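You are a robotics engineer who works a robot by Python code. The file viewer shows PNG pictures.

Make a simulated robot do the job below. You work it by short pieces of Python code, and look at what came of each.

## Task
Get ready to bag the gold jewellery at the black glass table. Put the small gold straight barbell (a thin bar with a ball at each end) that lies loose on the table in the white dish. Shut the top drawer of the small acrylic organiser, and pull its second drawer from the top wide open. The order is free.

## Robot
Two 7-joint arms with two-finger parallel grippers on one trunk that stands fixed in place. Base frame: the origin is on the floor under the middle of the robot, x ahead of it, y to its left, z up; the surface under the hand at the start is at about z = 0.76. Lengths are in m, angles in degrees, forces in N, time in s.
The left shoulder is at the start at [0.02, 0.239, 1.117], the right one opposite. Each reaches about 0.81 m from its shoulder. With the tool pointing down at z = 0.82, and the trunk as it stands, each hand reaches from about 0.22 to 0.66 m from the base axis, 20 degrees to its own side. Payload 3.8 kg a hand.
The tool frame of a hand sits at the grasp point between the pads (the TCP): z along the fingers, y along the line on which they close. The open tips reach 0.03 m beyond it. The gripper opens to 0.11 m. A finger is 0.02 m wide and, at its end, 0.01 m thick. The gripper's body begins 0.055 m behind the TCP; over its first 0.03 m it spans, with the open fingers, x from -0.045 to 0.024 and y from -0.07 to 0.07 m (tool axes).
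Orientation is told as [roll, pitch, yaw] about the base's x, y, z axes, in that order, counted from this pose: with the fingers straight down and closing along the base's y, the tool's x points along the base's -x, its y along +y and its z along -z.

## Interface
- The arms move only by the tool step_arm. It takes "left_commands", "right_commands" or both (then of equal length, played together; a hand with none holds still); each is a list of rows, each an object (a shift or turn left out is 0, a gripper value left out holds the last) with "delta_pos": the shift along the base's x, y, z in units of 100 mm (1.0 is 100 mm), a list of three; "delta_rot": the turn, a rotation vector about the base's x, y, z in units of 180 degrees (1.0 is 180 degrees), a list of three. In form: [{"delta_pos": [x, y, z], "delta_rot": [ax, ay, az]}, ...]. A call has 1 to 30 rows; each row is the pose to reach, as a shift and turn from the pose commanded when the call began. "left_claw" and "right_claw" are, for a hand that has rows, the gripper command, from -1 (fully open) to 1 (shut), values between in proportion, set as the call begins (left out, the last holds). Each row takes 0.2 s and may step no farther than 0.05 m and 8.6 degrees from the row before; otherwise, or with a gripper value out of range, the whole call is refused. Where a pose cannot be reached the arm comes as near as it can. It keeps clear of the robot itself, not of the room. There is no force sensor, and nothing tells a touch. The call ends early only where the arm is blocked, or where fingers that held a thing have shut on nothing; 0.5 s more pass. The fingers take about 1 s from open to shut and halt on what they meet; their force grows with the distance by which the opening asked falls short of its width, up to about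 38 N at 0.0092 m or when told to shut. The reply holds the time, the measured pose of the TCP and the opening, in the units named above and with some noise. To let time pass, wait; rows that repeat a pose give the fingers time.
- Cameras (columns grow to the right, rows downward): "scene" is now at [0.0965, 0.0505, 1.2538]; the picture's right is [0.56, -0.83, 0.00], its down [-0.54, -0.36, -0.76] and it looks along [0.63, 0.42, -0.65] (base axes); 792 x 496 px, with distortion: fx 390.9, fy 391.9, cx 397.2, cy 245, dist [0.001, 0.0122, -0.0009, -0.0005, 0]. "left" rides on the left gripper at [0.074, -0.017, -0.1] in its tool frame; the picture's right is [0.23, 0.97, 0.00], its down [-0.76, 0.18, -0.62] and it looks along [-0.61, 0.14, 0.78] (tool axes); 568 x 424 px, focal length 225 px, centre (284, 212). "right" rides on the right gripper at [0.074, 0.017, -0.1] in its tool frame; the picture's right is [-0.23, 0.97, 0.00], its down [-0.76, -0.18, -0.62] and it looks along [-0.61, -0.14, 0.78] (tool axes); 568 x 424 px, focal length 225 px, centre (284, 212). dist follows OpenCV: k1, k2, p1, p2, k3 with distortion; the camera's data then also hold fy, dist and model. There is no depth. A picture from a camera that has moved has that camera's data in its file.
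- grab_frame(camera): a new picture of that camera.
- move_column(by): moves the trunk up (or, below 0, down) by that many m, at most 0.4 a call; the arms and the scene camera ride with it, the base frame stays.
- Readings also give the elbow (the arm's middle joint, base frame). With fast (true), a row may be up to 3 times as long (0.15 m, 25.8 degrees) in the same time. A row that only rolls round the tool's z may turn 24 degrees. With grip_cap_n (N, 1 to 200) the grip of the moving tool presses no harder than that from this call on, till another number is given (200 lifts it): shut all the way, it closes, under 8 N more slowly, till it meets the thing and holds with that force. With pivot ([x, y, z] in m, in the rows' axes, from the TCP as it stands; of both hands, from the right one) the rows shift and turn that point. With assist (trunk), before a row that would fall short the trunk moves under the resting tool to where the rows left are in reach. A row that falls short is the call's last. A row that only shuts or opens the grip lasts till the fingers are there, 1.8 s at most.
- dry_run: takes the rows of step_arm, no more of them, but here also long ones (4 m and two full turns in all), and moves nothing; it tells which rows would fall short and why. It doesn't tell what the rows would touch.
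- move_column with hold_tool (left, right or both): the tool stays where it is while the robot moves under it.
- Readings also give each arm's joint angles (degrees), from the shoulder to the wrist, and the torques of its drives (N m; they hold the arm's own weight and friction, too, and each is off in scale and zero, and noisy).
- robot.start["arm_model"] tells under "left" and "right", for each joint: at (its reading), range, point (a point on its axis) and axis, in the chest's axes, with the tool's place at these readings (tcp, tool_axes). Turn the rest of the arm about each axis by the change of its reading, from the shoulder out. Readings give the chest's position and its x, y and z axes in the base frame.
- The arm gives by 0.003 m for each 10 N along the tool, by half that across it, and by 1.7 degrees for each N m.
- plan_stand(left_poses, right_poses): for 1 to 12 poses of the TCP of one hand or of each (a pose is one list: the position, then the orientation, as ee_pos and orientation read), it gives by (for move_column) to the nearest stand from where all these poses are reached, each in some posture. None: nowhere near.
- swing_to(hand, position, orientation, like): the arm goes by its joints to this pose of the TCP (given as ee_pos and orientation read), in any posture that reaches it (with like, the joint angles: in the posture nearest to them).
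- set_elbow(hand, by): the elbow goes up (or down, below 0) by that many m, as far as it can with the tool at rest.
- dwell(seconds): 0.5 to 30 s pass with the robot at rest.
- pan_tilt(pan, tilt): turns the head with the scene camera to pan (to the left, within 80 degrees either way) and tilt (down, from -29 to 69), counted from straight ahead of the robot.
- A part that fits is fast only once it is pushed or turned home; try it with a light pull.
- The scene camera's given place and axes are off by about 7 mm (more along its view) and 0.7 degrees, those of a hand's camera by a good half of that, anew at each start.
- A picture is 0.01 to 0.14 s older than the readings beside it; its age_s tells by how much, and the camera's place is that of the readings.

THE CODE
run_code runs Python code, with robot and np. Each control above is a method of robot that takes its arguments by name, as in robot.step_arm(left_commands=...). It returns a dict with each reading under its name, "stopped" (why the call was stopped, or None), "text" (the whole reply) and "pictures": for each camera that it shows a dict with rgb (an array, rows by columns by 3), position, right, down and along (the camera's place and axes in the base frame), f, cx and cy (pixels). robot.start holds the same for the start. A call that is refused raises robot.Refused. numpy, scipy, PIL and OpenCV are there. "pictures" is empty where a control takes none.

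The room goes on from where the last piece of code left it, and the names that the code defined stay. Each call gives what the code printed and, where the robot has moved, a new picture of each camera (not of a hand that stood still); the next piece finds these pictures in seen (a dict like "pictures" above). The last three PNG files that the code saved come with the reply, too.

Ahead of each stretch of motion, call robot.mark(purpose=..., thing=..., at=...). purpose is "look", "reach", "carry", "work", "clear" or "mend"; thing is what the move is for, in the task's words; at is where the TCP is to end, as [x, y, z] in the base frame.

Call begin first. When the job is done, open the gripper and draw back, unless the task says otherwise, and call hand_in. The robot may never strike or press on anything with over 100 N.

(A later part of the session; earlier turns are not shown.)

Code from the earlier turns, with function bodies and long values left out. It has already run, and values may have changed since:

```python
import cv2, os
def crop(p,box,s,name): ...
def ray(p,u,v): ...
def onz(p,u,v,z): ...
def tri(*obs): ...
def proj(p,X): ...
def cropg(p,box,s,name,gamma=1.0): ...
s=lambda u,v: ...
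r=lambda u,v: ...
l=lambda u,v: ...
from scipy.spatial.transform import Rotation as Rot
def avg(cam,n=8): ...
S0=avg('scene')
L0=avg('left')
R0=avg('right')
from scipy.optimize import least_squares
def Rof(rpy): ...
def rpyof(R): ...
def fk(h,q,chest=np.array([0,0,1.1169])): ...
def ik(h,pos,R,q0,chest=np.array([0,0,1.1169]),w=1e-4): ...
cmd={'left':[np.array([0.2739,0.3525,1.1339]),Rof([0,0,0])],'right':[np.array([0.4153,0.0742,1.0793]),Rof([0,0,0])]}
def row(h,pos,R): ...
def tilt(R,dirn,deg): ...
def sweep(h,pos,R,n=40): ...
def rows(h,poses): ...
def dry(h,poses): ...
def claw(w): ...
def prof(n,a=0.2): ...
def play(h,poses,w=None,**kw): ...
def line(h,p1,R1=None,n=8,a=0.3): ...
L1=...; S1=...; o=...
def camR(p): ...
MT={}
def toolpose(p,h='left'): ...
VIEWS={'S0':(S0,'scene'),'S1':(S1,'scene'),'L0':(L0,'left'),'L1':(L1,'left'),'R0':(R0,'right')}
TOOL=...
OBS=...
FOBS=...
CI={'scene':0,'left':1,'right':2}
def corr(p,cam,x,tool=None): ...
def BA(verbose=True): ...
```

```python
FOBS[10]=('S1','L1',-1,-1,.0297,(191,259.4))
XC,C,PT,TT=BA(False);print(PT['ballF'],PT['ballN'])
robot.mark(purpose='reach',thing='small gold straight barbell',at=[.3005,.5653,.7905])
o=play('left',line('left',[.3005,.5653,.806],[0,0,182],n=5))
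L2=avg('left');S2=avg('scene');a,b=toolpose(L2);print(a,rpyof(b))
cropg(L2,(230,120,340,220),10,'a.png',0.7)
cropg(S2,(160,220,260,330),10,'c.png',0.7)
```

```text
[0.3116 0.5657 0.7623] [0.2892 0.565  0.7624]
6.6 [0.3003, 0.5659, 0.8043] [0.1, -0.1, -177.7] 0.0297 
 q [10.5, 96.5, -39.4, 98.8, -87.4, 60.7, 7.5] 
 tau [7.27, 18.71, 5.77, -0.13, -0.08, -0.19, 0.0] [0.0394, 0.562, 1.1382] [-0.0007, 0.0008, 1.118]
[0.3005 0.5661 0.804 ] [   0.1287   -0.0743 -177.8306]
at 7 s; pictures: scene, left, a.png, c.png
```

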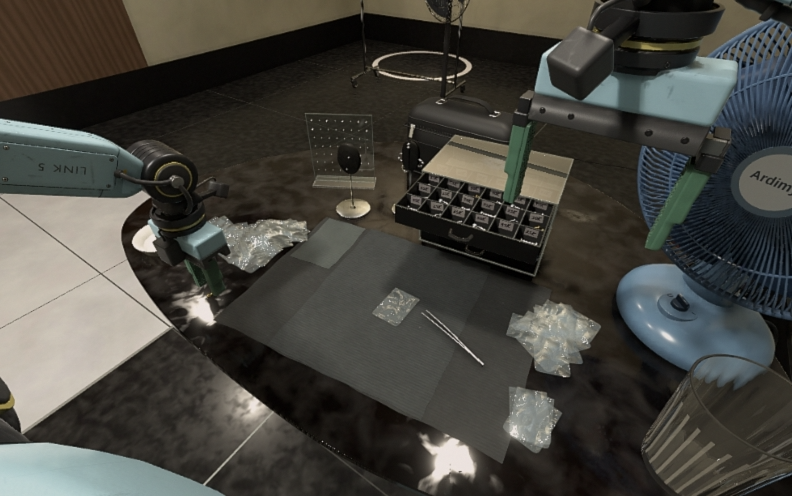

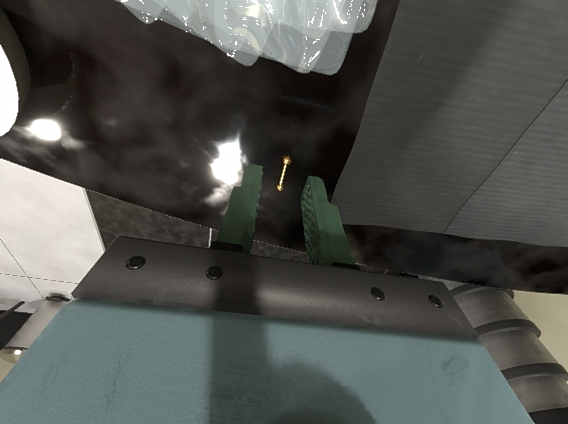

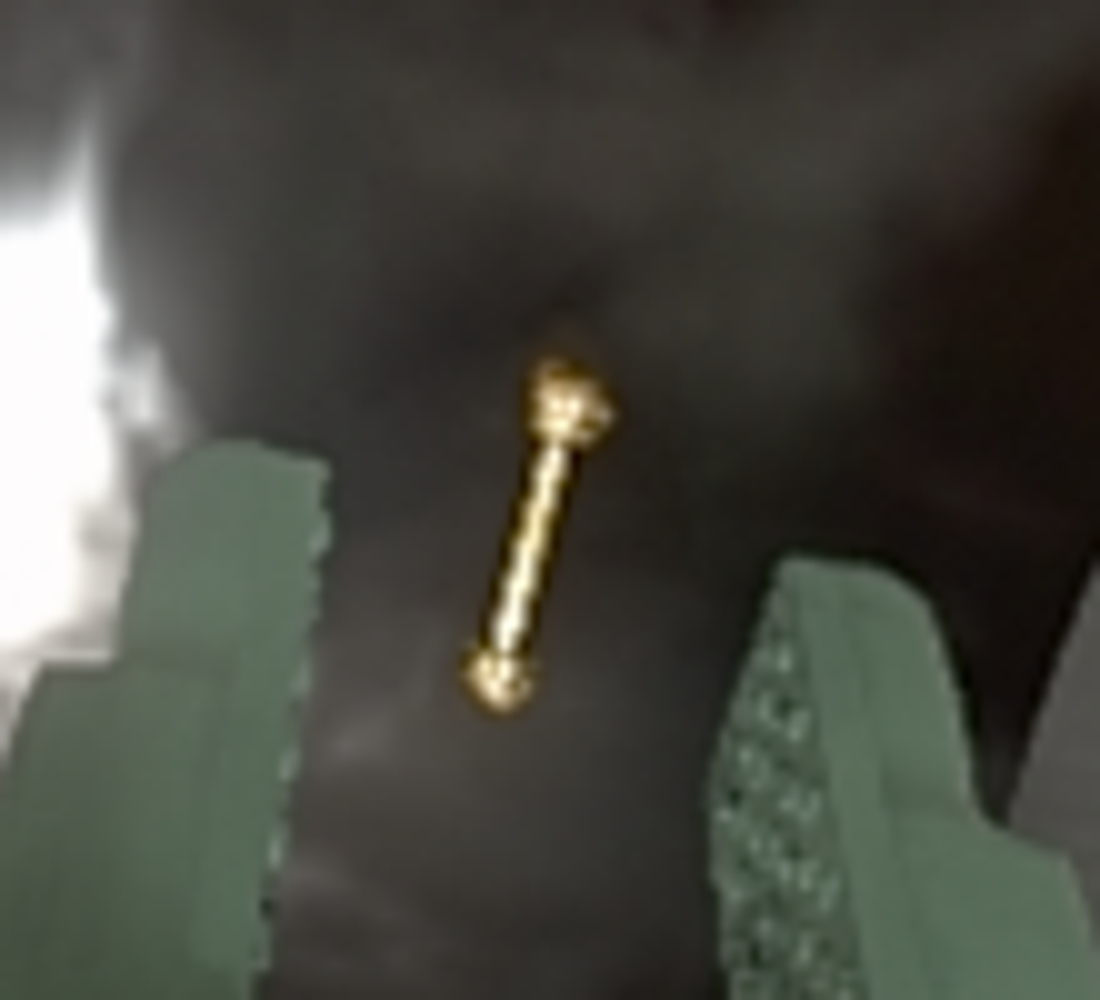

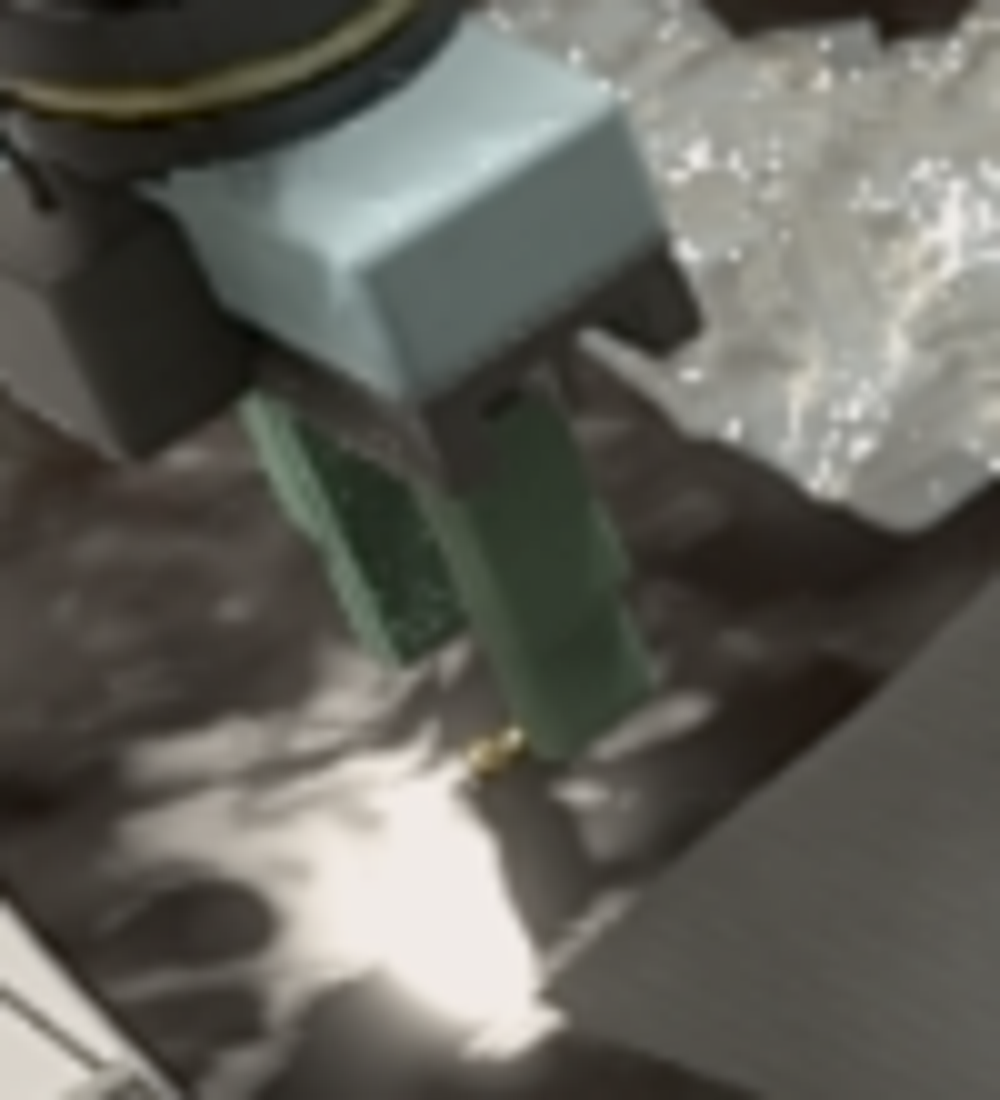

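```python
VIEWS['L2']=(L2,'left');VIEWS['S2']=(S2,'scene')
TOOL['L2']=(np.array([.3004,.5658,.8046]),toolpose(L2)[1])
OBS['ballF']['L2']=(286.8,160.6);OBS['ballN']['L2']=(279.8,188.0)
FOBS+=[('S2','L2',-1,-1,.0297,(200.2,286.6)),('S2','L2',-1,1,.0297,(213.2,294.6))]
XC,C,PT,TT=BA()
for n in('ballF','ballN'): print(n,TT['L2'][1].T@(PT[n]-TT['L2'][0]))
print(TT['L2'][0])
```

```text
rms 0.5858527345671201 
 [[ 0.0002 -0.0004 -0.0009  0.0055 -0.0038 -0.0039]
 [ 0.0001 -0.0032 -0.0031 -0.0017  0.0038  0.004 ]
 [-0.0008 -0.005   0.0012  0.0073  0.0011 -0.0091]] [0.0095 0.0299] 
 [[ 0.0001  0.0003  0.0003]
 [ 0.0001 -0.0002  0.    ]
 [-0.0003 -0.     -0.0002]
 [ 0.     -0.0001 -0.0001]]
ballF [0.3117 0.5658 0.7625] [0.0007 0.0006 0.0014] {'L1': [0.1, -0.2], 'L0': [0.2, -0.1], 'S1': [-0.2, 0.0], 'L2': [0.1, 0.0]}
ballN [0.2892 0.565  0.7629] [0.0007 0.0006 0.0013] {'L1': [0.2, 0.1], 'L0': [0.3, -0.1], 'S1': [-0.1, -0.1], 'L2': [-0.0, -0.1]}
matNL [0.2637 0.5183 0.7585] [0.0013 0.0027 0.0037] {'L0': [-0.2, 0.3], 'S1': [-0.3, 0.1]}
matNR [0.3219 0.0514 0.7594] [0.0012 0.001  0.0026] {'L0': [-0.3, -0.1], 'S0': [-0.2, 0.1], 'R0': [0.1, 0.2]}
twz [0.4266 0.1249 0.7655] [0.0016 0.0009 0.0028] {'L0': [0.1, -0.2], 'S0': [0.4, -0.0], 'R0': [0.3, -0.1]}
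twz1 [0.4584 0.2465 0.7657] [0.0018 0.0011 0.0029] {'L0': [0.1, -0.2], 'S0': [-0.0, -0.3], 'R0': [-0.2, -0.0]}
twz2 [0.4669 0.2442 0.7663] [0.0019 0.0012 0.0031] {'L0': [0.5, 0.2], 'S0': [0.5, -0.3], 'R0': [-0.2, -0.5]}
bag1 [0.4155 0.3149 0.7594] [0.0016 0.0014 0.0029] {'L0': [-0.3, 1.6], 'S0': [-0.4, 0.4], 'R0': [-0.1, -0.2]}
bag2 [0.4846 0.2665 0.7617] [0.002  0.0012 0.0031] {'L0': [0.1, -0.3], 'S0': [0.3, 0.0], 'R0': [0.2, 0.0]}
bag3 [0.4853 0.316  0.7604] [0.0021 0.0015 0.0032] {'L0': [-0.3, -0.3], 'S0': [-0.8, -0.2], 'R0': [-0.3, 0.3]}
sheet [0.4552 0.4423 0.7616] [0.0019 0.0023 0.0032] {'L0': [0.6, 0.0], 'S0': [1.1, 0.0], 'R0': [0.1, -0.3]}
dTL [0.5127 0.335  0.9093] [0.0018 0.0014 0.0019] {'S0': [-0.8, -0.1], 'R0': [-0.2, 0.2], 'L0': [-0.3, -0.0]}
dBL [0.5113 0.334  0.8781] [0.0027 0.0025 0.0033] {'S0': [0.0, 0.0], 'R0': [0.0, 0.0]}
dTR [0.5368 0.1149 0.912 ] [0.0037 0.0011 0.0037] {'S0': [0.6, 0.1], 'R0': [0.6, -0.2]}
cTL [0.623  0.354  0.9124] [0.0054 0.0039 0.0042] {'S0': [-0.2, -0.5], 'R0': [-0.3, -0.2]}
cTR [0.6588 0.1262 0.9082] [0.0091 0.0015 0.0065] {'S0': [-0.3, -0.0], 'R0': [-0.3, 0.1]}
cBL [0.6236 0.3516 0.7572] [0.0046 0.0022 0.0047] {'S0': [-0.2, 0.3], 'L0': [-0.2, 0.5]}
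hL [0.523  0.2406 0.896 ] [0.0019 0.001  0.0021] {'S0': [0.2, 0.3], 'R0': [0.3, 0.2], 'L0': [-0.1, -0.1]}
hR [0.5272 0.209  0.8967] [0.0025 0.001  0.0024] {'S0': [0.1, -0.1], 'L0': [0.1, -0.2]}
stand [0.6325 0.5277 0.7616] [0.0037 0.0034 0.0039] {'S0': [0.3, 0.3], 'R0': [0.1, -0.1], 'L0': [0.1, 0.2]}
[[0.1, 0.0], [-0.3, 0.2], [0.2, -0.9], [-0.3, 0.0], [0.5, 0.1], [-0.4, 0.0], [-0.4, 0.4], [-0.0, -0.6], [-0.4, -0.1], [0.4, 0.9], [0.4, 0.0], [0.5, 0.1], [-0.6, -0.2], [-0.2, 0.7], [0.2, -1.0], [-0.5, -0.1], [0.4, 0.4], [0.9, 0.4], [-0.5, -0.7]]
ballF [0.0113 0.0003 0.0419]
ballN [-0.0111  0.0003  0.0416]
[0.3004 0.5657 0.8045]
at 7 s; pictures: none, as the robot has not moved
```

```python
o=play('left',line('left',[.3005,.5652,.791],n=4))
L3=avg('left');a,b=toolpose(L3);print(a,rpyof(b))
cropg(L3,(230,120,340,220),10,'a.png',0.7)
for z in(.789,.790,.791,.792):
    c=corr(L3,'left',XC,(np.array([.3004,.5656,z]),b));print(z,[(proj(c,PT[n])-[230,120])*10 for n in('ballF','ballN')])
```

```text
7.7 [0.3005, 0.5654, 0.7922] [0.1, -0.1, -177.7] 0.0297 
 q [10.0, 94.7, -39.5, 97.8, -89.0, 60.3, 7.8] 
 tau [6.85, 17.37, 5.79, -0.26, -0.1, -0.2, 0.03] [0.0413, 0.5623, 1.1315] [-0.0007, 0.0008, 1.118]
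[0.3008 0.5653 0.7921] [   0.111     0.0018 -177.7109]
0.789 [array([571.6053, 515.9788]), array([494.0458, 800.0841])]
0.79 [array([571.3157, 508.3491]), array([494.168 , 791.6875])]
0.791 [array([571.0293, 500.8022]), array([494.289 , 783.3742])]
0.792 [array([570.746 , 493.3367]), array([494.4088, 775.1432])]
at 8 s; pictures: scene, left, a.png
```

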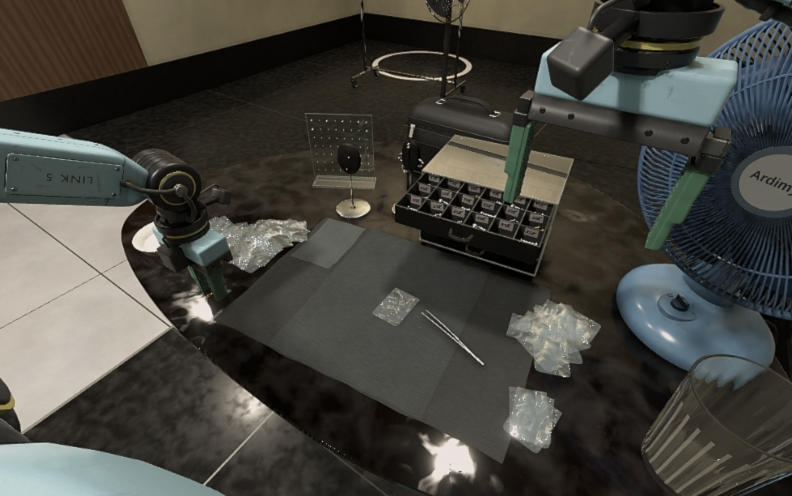

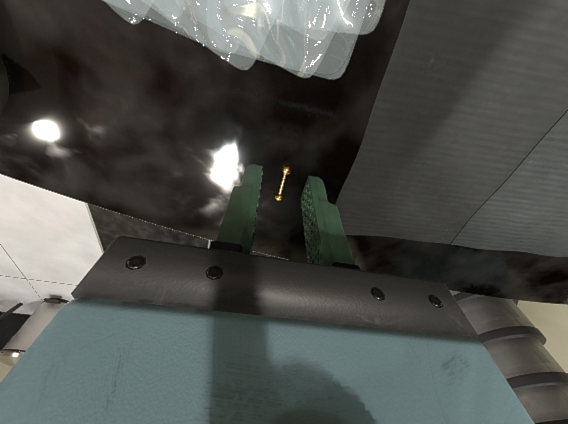

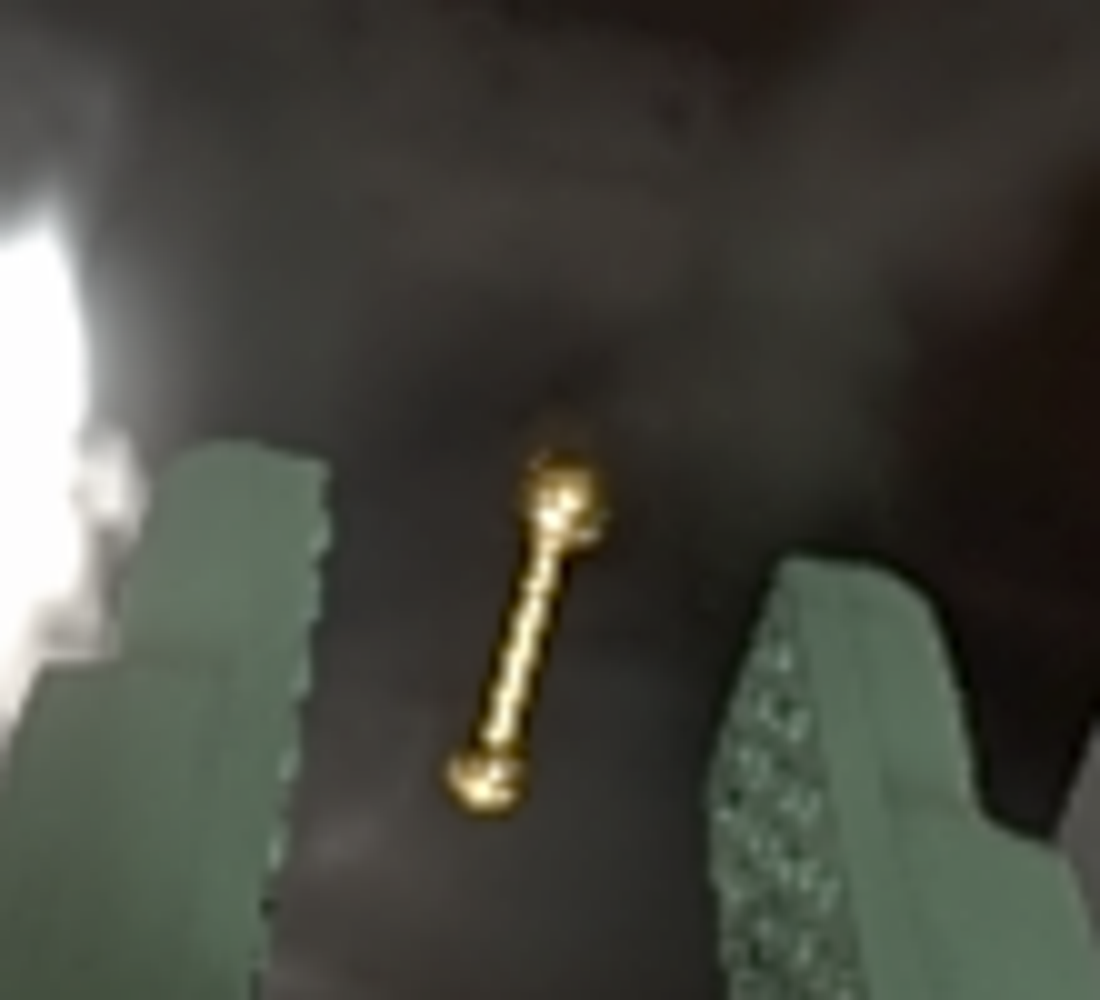

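```python
o=play('left',line('left',[.3005,.5655,.790],n=1))
L4=avg('left');a,b=toolpose(L4);print(a,rpyof(b))
def shift(p,q,box):
    g=lambda z:np.asarray(z['rgb'],np.float32).mean(2)[box[1]:box[3],box[0]:box[2]].copy()
    W=np.eye(2,3,dtype=np.float32)
    cc,W=cv2.findTransformECC(g(p),g(q),W,cv2.MOTION_TRANSLATION,(3,100,1e-6),None,3)
    return W[:,2],round(cc,3)
print(shift(L3,L4,(268,150,298,215)),shift(L3,L4,(220,20,380,90)))
cropg(L4,(230,120,340,220),10,'a.png',0.5)
```

```text
8.2 [0.3021, 0.5659, 0.7906] [0.1, -0.1, -177.7] 0.0297 
 q [9.9, 94.6, -39.7, 97.7, -89.0, 60.1, 7.7] 
 tau [6.91, 18.41, 5.78, -0.57, -0.03, -0.17, -0.11] [0.0413, 0.5623, 1.1315] [-0.0007, 0.0008, 1.118]
[0.3002 0.5662 0.7896] [   0.0922   -0.0584 -177.7877]
(array([1.0448, 0.4521], dtype=float32), 0.985) (array([ 1.5424, -0.2934], dtype=float32), 0.992)
at 8 s; pictures: scene, a.png
```

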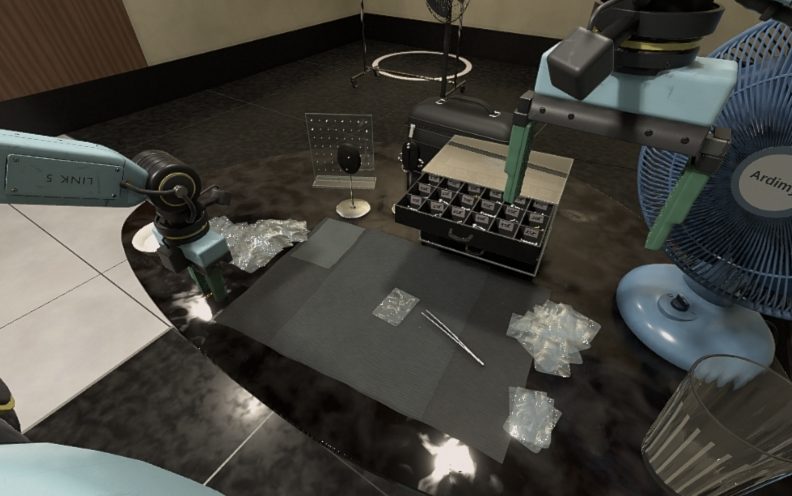

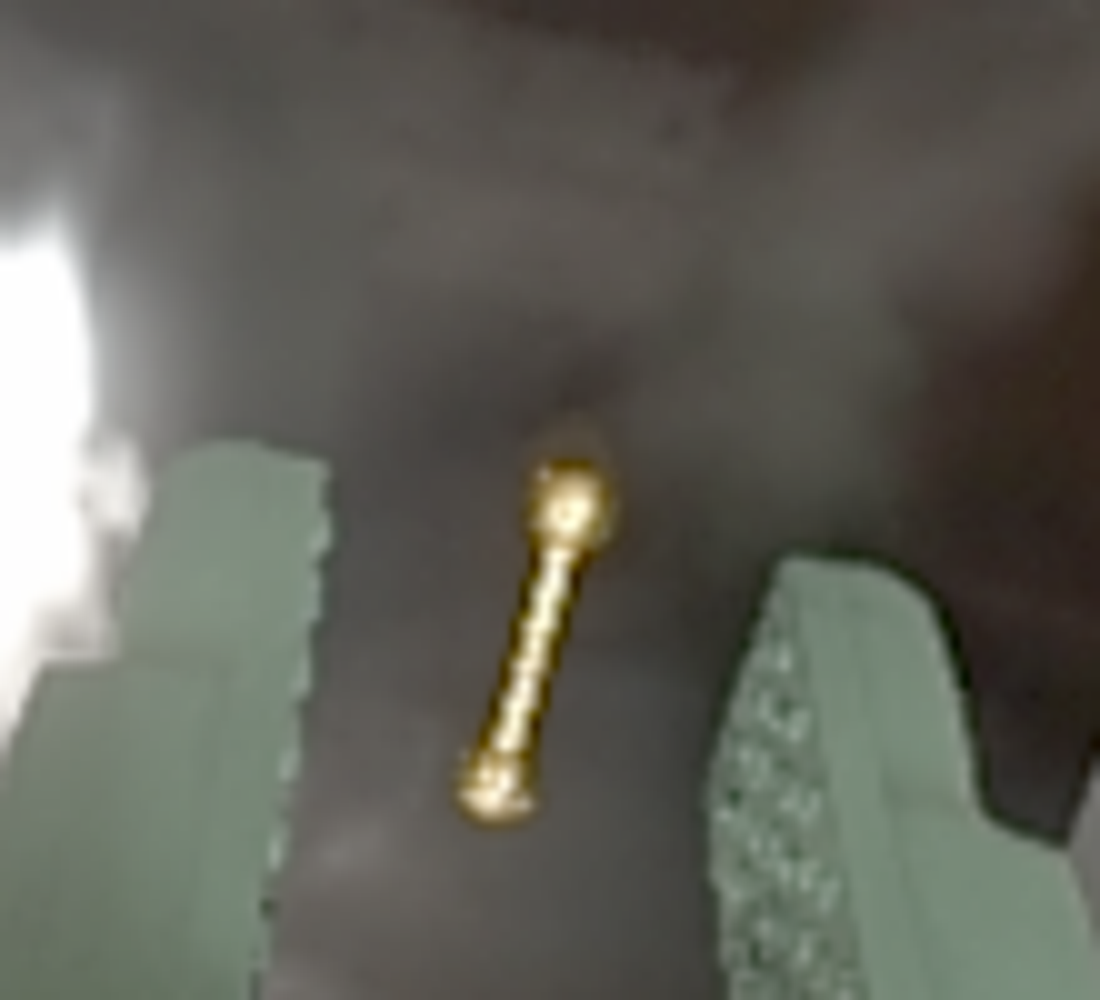

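```python
p=np.array([.3005,.5654,.7896]);Rr=cmd['left'][1]
o=play('left',[(p,Rr)]*5,w=0,grip_cap_n=7.5)
L5=avg('left',4);a,b=toolpose(L5);print(a,rpyof(b))
cropg(L5,(230,120,340,220),10,'a.png',0.6)
```

```text
11.0 [0.302, 0.566, 0.7907] [0.1, -0.1, -178.1] 0.0047 
 q [9.9, 94.7, -39.7, 97.7, -89.0, 60.0, 7.2] 
 tau [7.26, 17.94, 5.88, -0.54, -0.05, -0.08, -0.08] [0.0413, 0.5623, 1.1315] [-0.0007, 0.0008, 1.118]
[0.3012 0.5656 0.7892] [   0.1101   -0.0217 -178.2219]
at 11 s; pictures: scene, left, a.png
```

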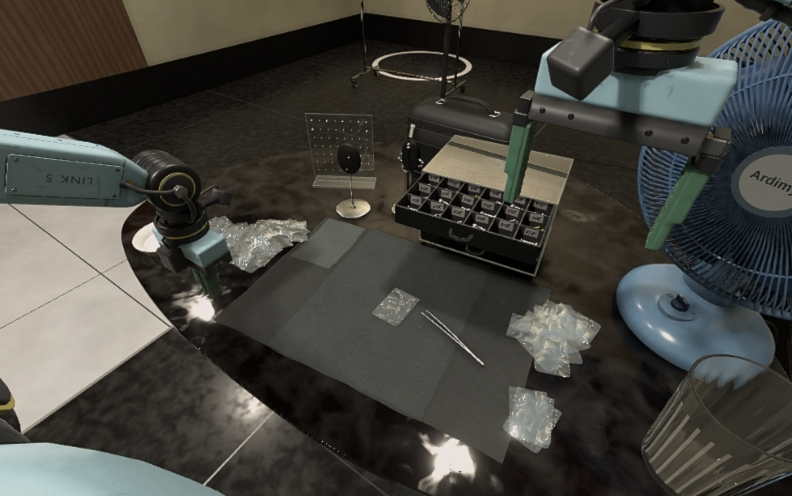

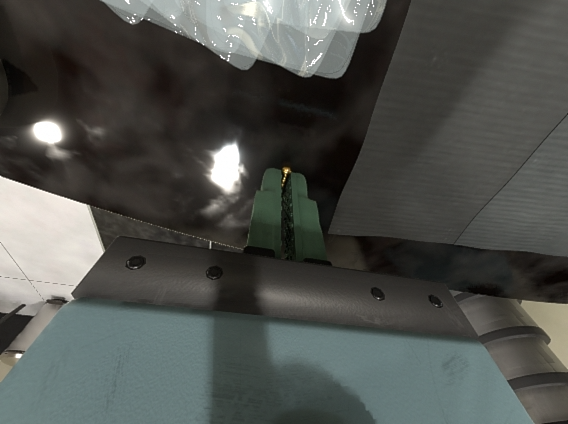

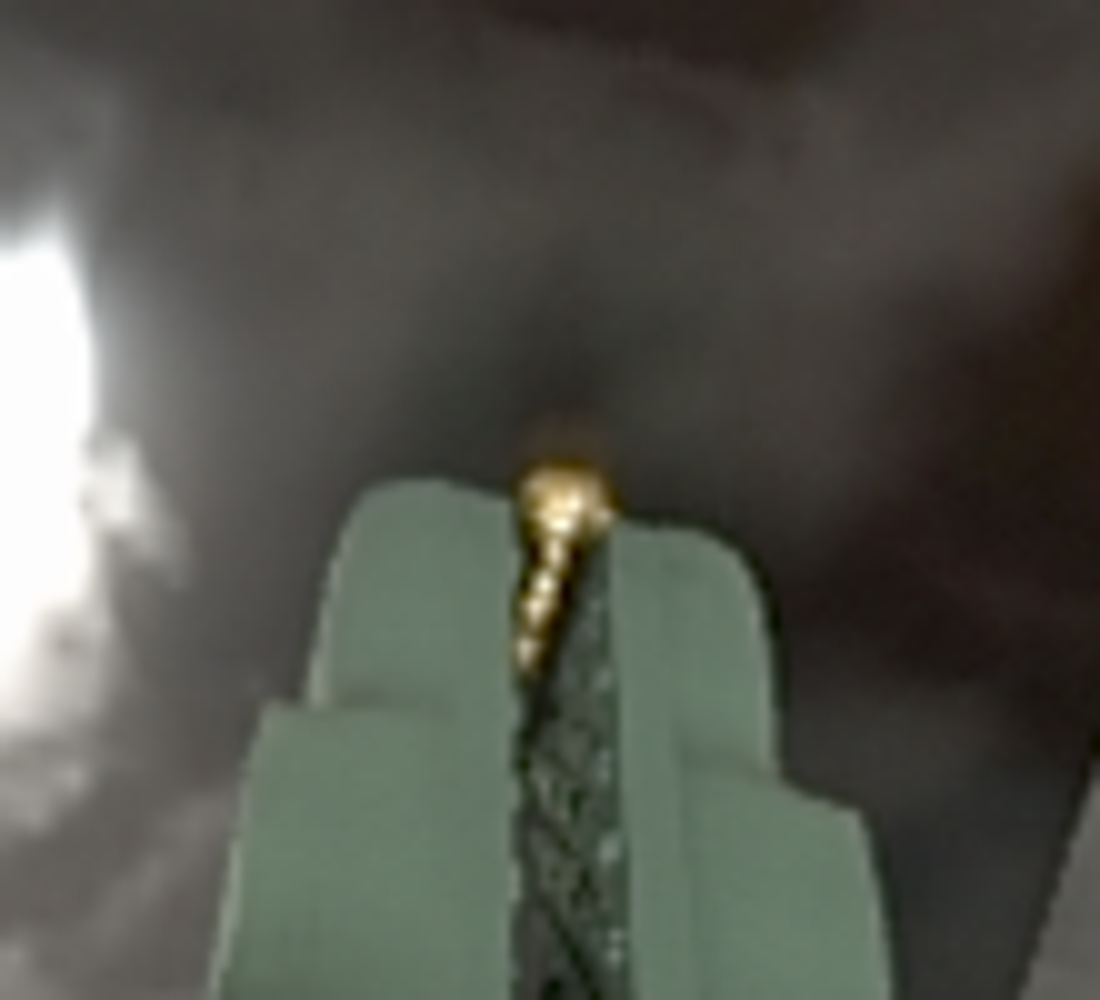

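```python
def rimpts(p,seed,thr):
    g=np.asarray(p['rgb']).mean(2);m=(g>thr).astype(np.uint8)
    m=cv2.morphologyEx(m,cv2.MORPH_OPEN,np.ones((3,3),np.uint8))
    n,lab=cv2.connectedComponents(m);m=(lab==lab[seed[1],seed[0]]).astype(np.uint8)
    m=cv2.resize(m*255,None,fx=4,fy=4,interpolation=cv2.INTER_LINEAR)
    c=max(cv2.findContours((m>127).astype(np.uint8),cv2.RETR_EXTERNAL,cv2.CHAIN_APPROX_NONE)[0],key=len)[:,0]
    return (c[::10]+.5)/4
rp={'S0':rimpts(S0,(162,236),130),'L0':rimpts(L0,(455,163),190)}
q=rimpts(L1,(40,40),190);rp['L1']=q[(q[:,0]>65)&(q[:,1]>3)&(q[:,1]<108)]
def f(x): return np.array([np.linalg.norm(onz(C[v],u,w,x[2])[:2]-x[:2])-x[3] for v in rp for u,w in rp[v]])
s_=least_squares(f,[.335,.755,.78,.05],loss='soft_l1',f_scale=.001);print(s_.x,np.std(s_.fun));DISH=s_.x
# floor of the dish: far edge of the flat in the scene picture, its centre lies under the rim's
for z in(.762,.764,.767,.77):
    print(z,[round(float(np.linalg.norm(onz(C['S0'],110+u/5,180+v/5,z)[:2]-DISH[:2])),4) for u,v in[(168,330),(200,285),(270,245),(335,235),(378,255)]],[round(float(np.linalg.norm(onz(C['L1'],u/2.5,v/2.5,z)[:2]-DISH[:2])),4) for u,v in[(10,165),(70,205),(130,222)]])
```

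```text
[0.3342 0.7582 0.7806 0.0526] 0.000741241128689777
0.762 [0.0405, 0.0398, 0.0434, 0.0441, 0.0393] [0.0426, 0.0431, 0.0416]
0.764 [0.0397, 0.0372, 0.0402, 0.0416, 0.0385] [0.0408, 0.0418, 0.0409]
0.767 [0.0389, 0.0335, 0.0355, 0.0381, 0.0377] [0.0382, 0.0399, 0.0401]
0.77 [0.0387, 0.0302, 0.0307, 0.0348, 0.0375] [0.0357, 0.0382, 0.0394]
at 11 s; pictures: none, as the robot has not moved
```

```python
from math import comb
def bez(h,ctrl,R1=None,n=12,a=0.3,rs=(0,1)):
    p0,R0_=cmd[h]
    if R1 is None:R1=R0_
    elif np.ndim(R1)==1:R1=Rof(R1)
    v=Rot.from_matrix(R1@R0_.T).as_rotvec()
    c=np.array([p0]+[np.array(x,float) for x in ctrl]);k=len(c)-1;t=np.linspace(0,1,1001)
    B=sum(comb(k,i)*((1-t)**(k-i)*t**i)[:,None]*c[i] for i in range(k+1))
    L_=np.r_[0,np.cumsum(np.linalg.norm(np.diff(B,axis=0),axis=1))];L_/=L_[-1]
    return [(np.array([np.interp(s_,L_,B[:,j]) for j in range(3)]),Rot.from_rotvec(v*np.clip((s_-rs[0])/(rs[1]-rs[0]),0,1)).as_matrix()@R0_) for s_ in prof(n,a)]
Rd=tilt(cmd['left'][1],(.52,.85),8)
pd=np.array([.332,.754,.7685])-0.03*Rd[:,2]
p0=cmd['left'][0]
poses=bez('left',[p0+[0,0,.06],pd+[0,0,.075],pd],Rd,n=16,a=.4,rs=(.1,.85))
print(np.array([p+.03*r_[:,2] for p,r_ in poses]))
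t=dry('left',poses);print(t)
if 'every row' in t:
    robot.mark(purpose='carry',thing='small gold straight barbell',at=[float(x) for x in pd])
    o=play('left',poses)
    L6=avg('left',4);S6=avg('scene',4);a,b=toolpose(L6);print(pd,a,rpyof(b))
    cropg(L6,(200,100,370,230),7,'a.png',1.0)
    cropg(S6,(110,180,220,270),10,'b.png',1.0)
```

```text
[[0.3005 0.5655 0.7615]
 [0.3007 0.5664 0.7672]
 [0.3013 0.5702 0.7759]
 [0.3027 0.5789 0.786 ]
 [0.3051 0.5931 0.7958]
 [0.3084 0.6124 0.8045]
 [0.3123 0.6357 0.811 ]
 [0.3164 0.6601 0.8146]
 [0.3205 0.6846 0.8152]
 [0.3245 0.7087 0.8121]
 [0.3279 0.7286 0.8054]
 [0.3302 0.7428 0.7958]
 [0.3314 0.7504 0.7851]
 [0.3319 0.7533 0.7761]
 [0.332  0.754  0.7704]
 [0.332  0.754  0.7685]]
every row is in reach
14.5 [0.3285, 0.7502, 0.7979] [-6.7, 4.3, -178.4] 0.0047 
 q [25.7, 75.4, -29.0, 50.2, -102.2, 72.5, -29.6] 
 tau [8.9, 19.98, 4.54, 0.41, -0.11, -0.33, -0.02] [0.0836, 0.5457, 1.0437] [-0.0007, 0.0008, 1.118]
[0.3298 0.7504 0.7982] [0.3296 0.7508 0.7975] [  -6.7349    4.4148 -178.5168]
at 15 s; pictures: scene, left, a.png, b.png
```

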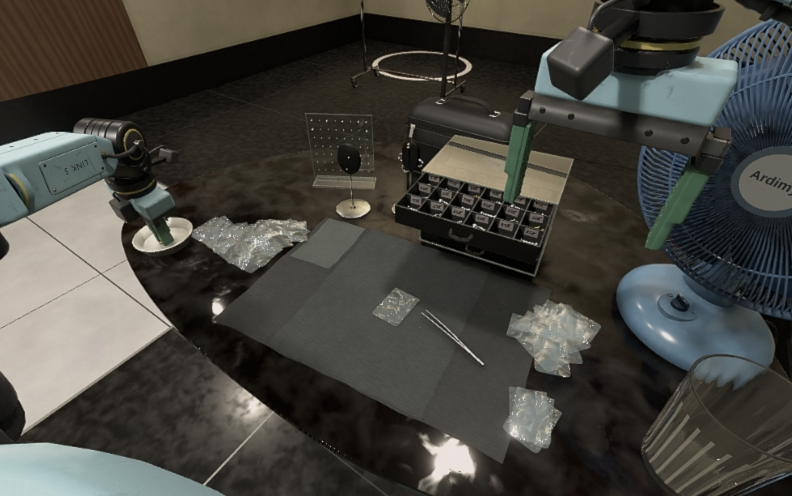

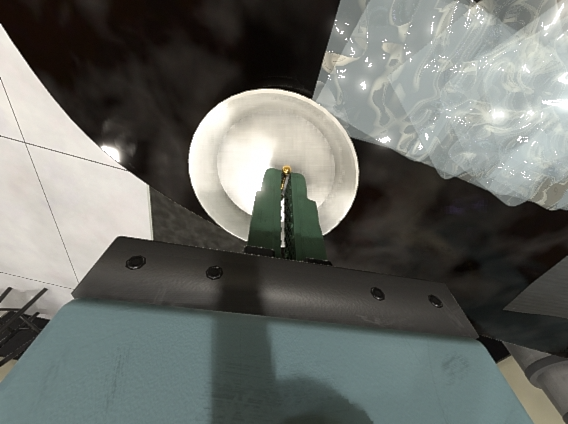

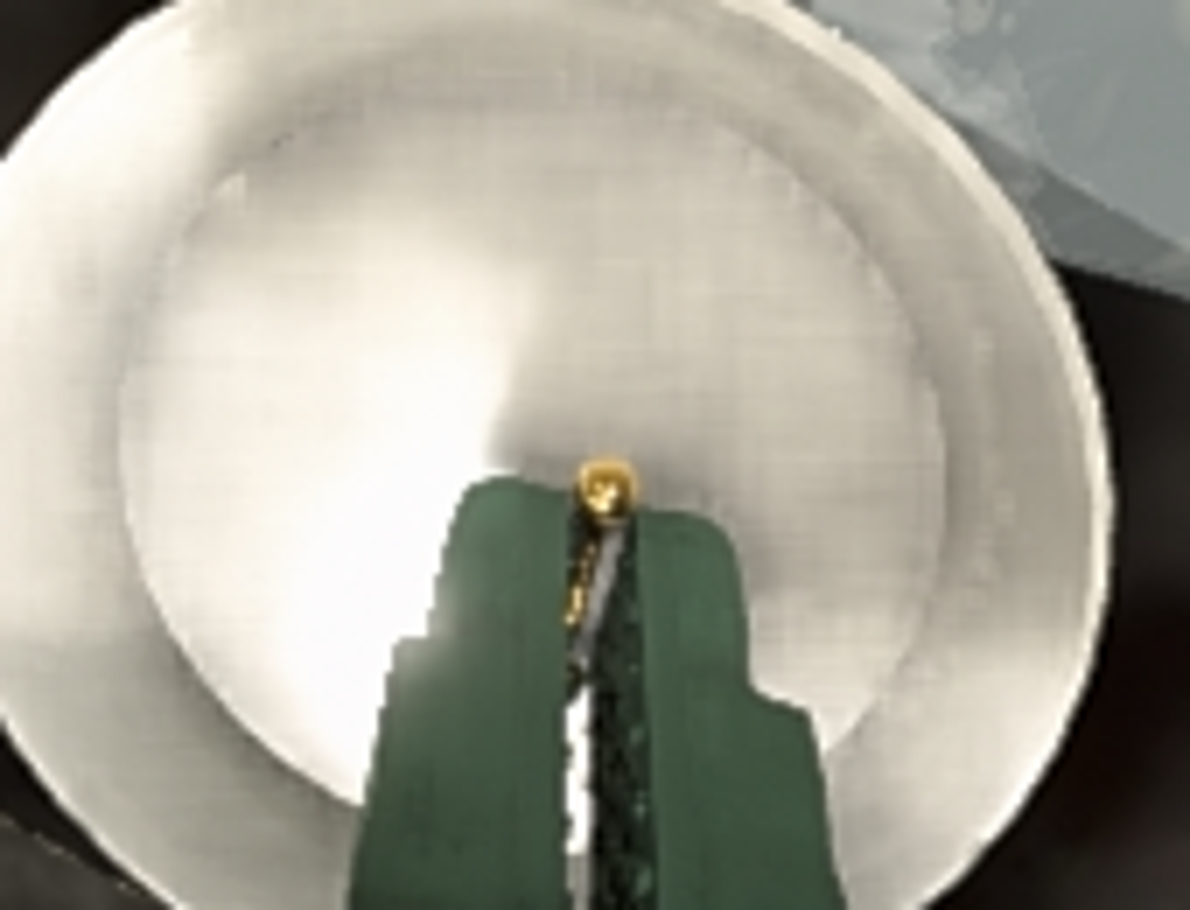

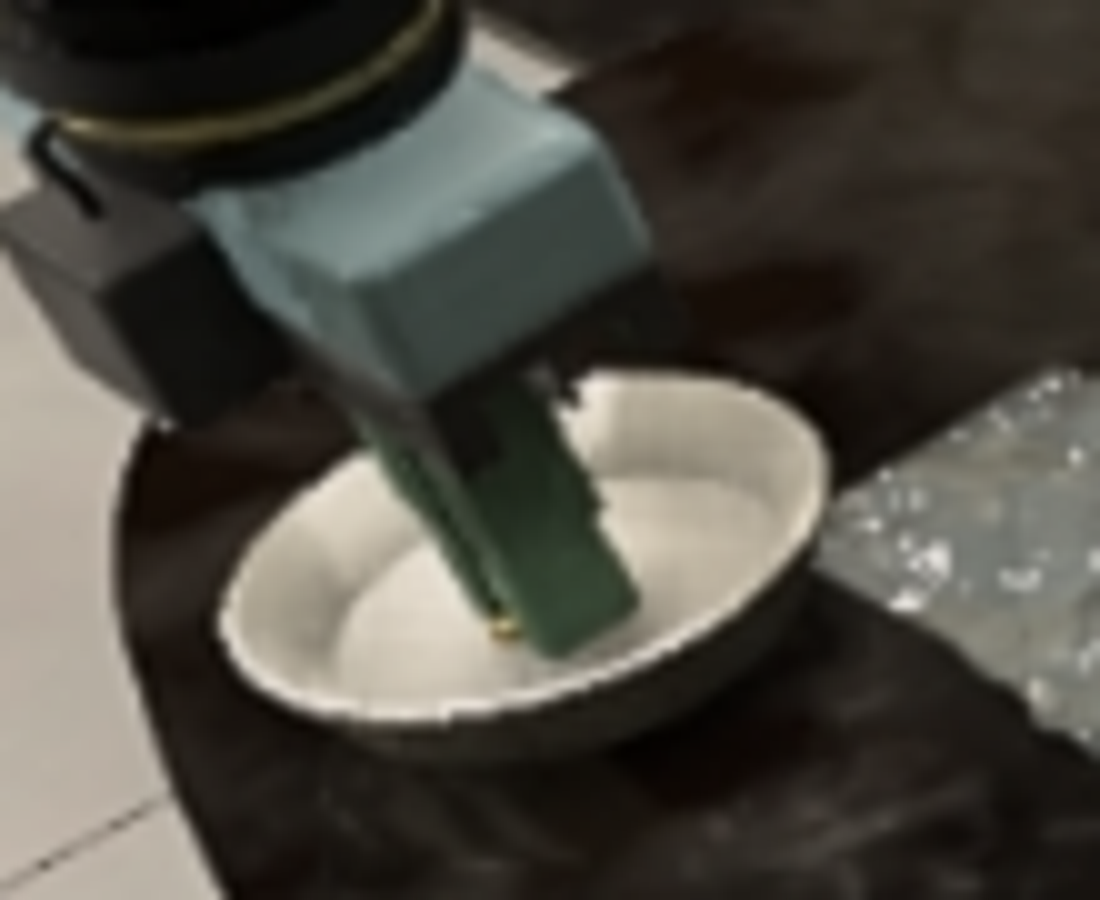

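```python
robot.mark(purpose='clear',thing='small gold straight barbell',at=[float(x) for x in pd])
o=play('left',[tuple(cmd['left'])],w=0.018)
L7=avg('left',4);cropg(L7,(200,100,370,230),7,'a.png',1.0)
ax=np.array([np.cos(np.radians(6.7)),np.sin(np.radians(6.7)),0]);H0=np.array([.525,.2248,.896])
def tcp(tip,R): return np.array(tip)-0.03*R[:,2]
for pit in (45,50,55,60,65,70,80):
    Rp=Rof([0,pit,186.7]);p0=cmd['left'][0]
    e=tcp(H0-.04*ax,Rp)
    poses=bez('left',[p0+[0,-.01,.1],e+[-.08,.05,.01],e],Rp,n=18,a=.25,rs=(.1,.95))
    ex=[(tcp(H0+.1*ax,Rp),Rp),(tcp(H0+.07*ax-[0,0,.04],Rp),Rp),(tcp(H0+.11*ax-[0,0,.04],Rp),Rp),(tcp(H0-.05*ax-[0,0,.04],Rp),Rp),(tcp(H0-.11*ax,Rp),Rp)]
    print(pit,dry('left',poses+ex))
```

```text
15.1 [0.3286, 0.7502, 0.7978] [-6.7, 4.3, -178.4] 0.0177 
 q [25.6, 75.4, -29.0, 50.2, -102.2, 72.5, -29.6] 
 tau [8.49, 20.22, 4.97, 0.38, -0.06, -0.22, -0.04] [0.0836, 0.5457, 1.0437] [-0.0007, 0.0008, 1.118]
45 every row is in reach
50 left hand would fall short: row 23 (row 23: joint 4 at its end (1 is at the shoulder); short by 0.004 m and 0.0 degrees; the last pose is in reach with the trunk moved by 0.05 m; with assist the robot looks for a place from which the rows are in reach)
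55 left hand would fall short: row 23 (row 23: joint 4, 5 at its end (1 is at the shoulder); short by 0.009 m and 0.0 degrees; the last pose is in reach with the trunk moved by 0.05 m; with assist the robot looks for a place from which the rows are in reach)
60 left hand would fall short: row 14, 15, 16, 17, 18, 22, 23 (row 14: joint 5 at its end (1 is at the shoulder); short by 0.008 m and 1.0 degrees; the last pose is in reach with the trunk moved by 0.05 m; with assist the robot looks for a place from which the rows are in reach)
65 left hand would fall short: row 14, 15, 16, 17, 18, 19, 20, 21, 22, 23 (row 14: joint 4, 5 at its end (1 is at the shoulder); short by 0.041 m and 5.0 degrees; the last pose is in reach with the trunk moved by 0.05 m; with assist the robot looks for a place from which the rows are in reach)
70 left hand would fall short: row 13, 14, 15, 16, 17, 18, 19, 20, 21, 22, 23 (row 13: joint 4, 5 at its end (1 is at the shoulder); short by 0.02 m and 3.0 degrees; the last pose is in reach with the trunk moved by 0.05 m; with assist the robot looks for a place from which the rows are in reach)
80 left hand would fall short: row 13, 14, 15, 16, 17, 18, 19, 20, 21, 22, 23 (row 13: joint 4, 5 at its end (1 is at the shoulder); short by 0.04 m and 6.0 degrees; another posture of the arm reaches the last pose; with assist the robot looks for a place from which the rows are in reach)
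at 15 s; pictures: scene, left, a.png
```

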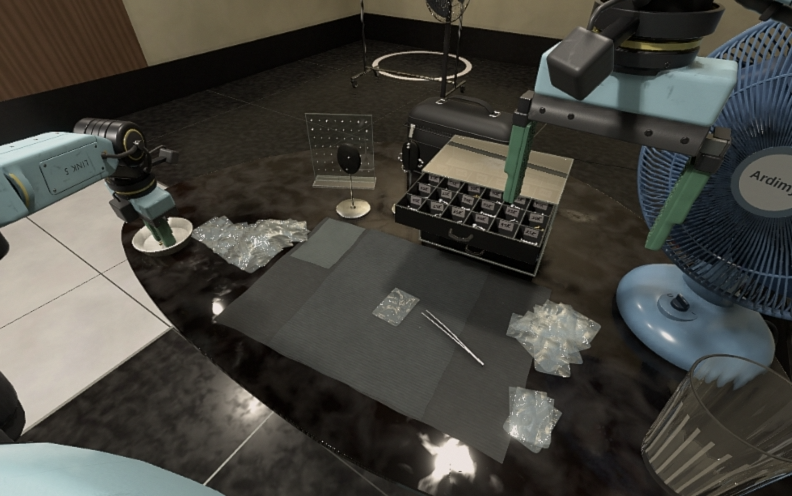

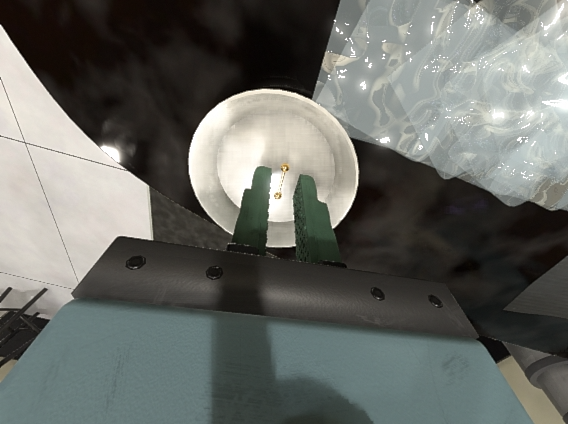

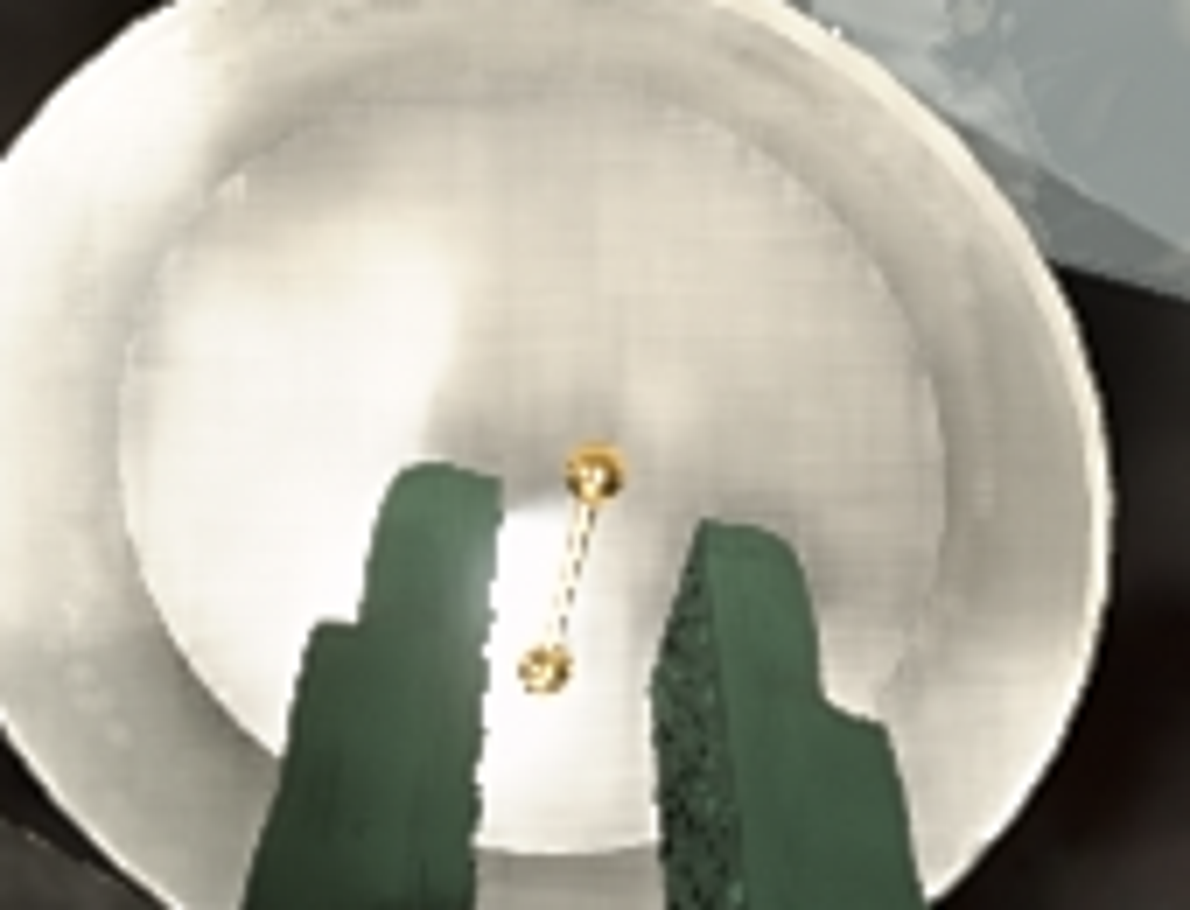

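```python
Rp=Rof([0,45,186.7]);p0=cmd['left'][0]
def tcpc(c,R): return np.array(c)-R@[0.0097,0,0.03]   # TCP for a given place of the tips' leading edge
e=tcpc(H0-.035*ax,Rp)
poses=bez('left',[p0+[0,-.01,.12],e+[-.07,.03,.005],e],Rp,n=21,a=.3,rs=(.1,.95))
print(np.array([p+r_@[0.01,0,0.03] for p,r_ in poses]))
t=dry('left',poses+[(tcpc(H0+.115*ax,Rp),Rp),(tcpc(H0+.115*ax-[0,0,.04],Rp),Rp),(tcpc(H0-.05*ax-[0,0,.04],Rp),Rp)]);print(t)
if 'every row' in t:
    robot.mark(purpose='reach',thing='top drawer of the acrylic organiser',at=[float(x) for x in e])
    o=play('left',poses,w=0.052)
    L8=avg('left');S8=avg('scene');R8=avg('right');a,b=toolpose(L8);print(e,a,rpyof(b))
    cropg(L8,(0,0,568,300),2.8,'a.png',0.6)
    cropg(S8,(110,190,220,270),8,'b.png',1.3)
```

```text
[[0.342  0.7539 0.7725]
 [0.3422 0.7514 0.7817]
 [0.3431 0.7434 0.7954]
 [0.3451 0.7273 0.8106]
 [0.3492 0.7027 0.8256]
 [0.3551 0.6704 0.8393]
 [0.3623 0.6325 0.8512]
 [0.37   0.5937 0.8607]
 [0.378  0.5546 0.8684]
 [0.3863 0.5153 0.8748]
 [0.3951 0.4761 0.8802]
 [0.4044 0.4368 0.8848]
 [0.4143 0.3977 0.8886]
 [0.425  0.3587 0.8918]
 [0.4368 0.3203 0.8943]
 [0.4486 0.2871 0.896 ]
 [0.46   0.2606 0.8971]
 [0.4708 0.2409 0.8975]
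 [0.4804 0.2282 0.8969]
 [0.4877 0.2222 0.8964]
 [0.4904 0.2207 0.8962]]
every row is in reach
19.6 [0.4626, 0.2181, 0.9113] [-0.2, 44.9, -173.3] 0.0518 
 q [36.1, 41.5, -42.2, 129.4, -160.2, 96.3, 58.6] 
 tau [13.52, 4.84, 5.19, 2.09, -0.42, -0.52, -0.1] [0.1888, 0.4376, 0.9264] [-0.0007, 0.0008, 1.118]
[0.4624 0.2174 0.9104] [0.4628 0.2185 0.91  ] [   0.002   45.132 -173.354]
at 20 s; pictures: scene, left, a.png, b.png
```

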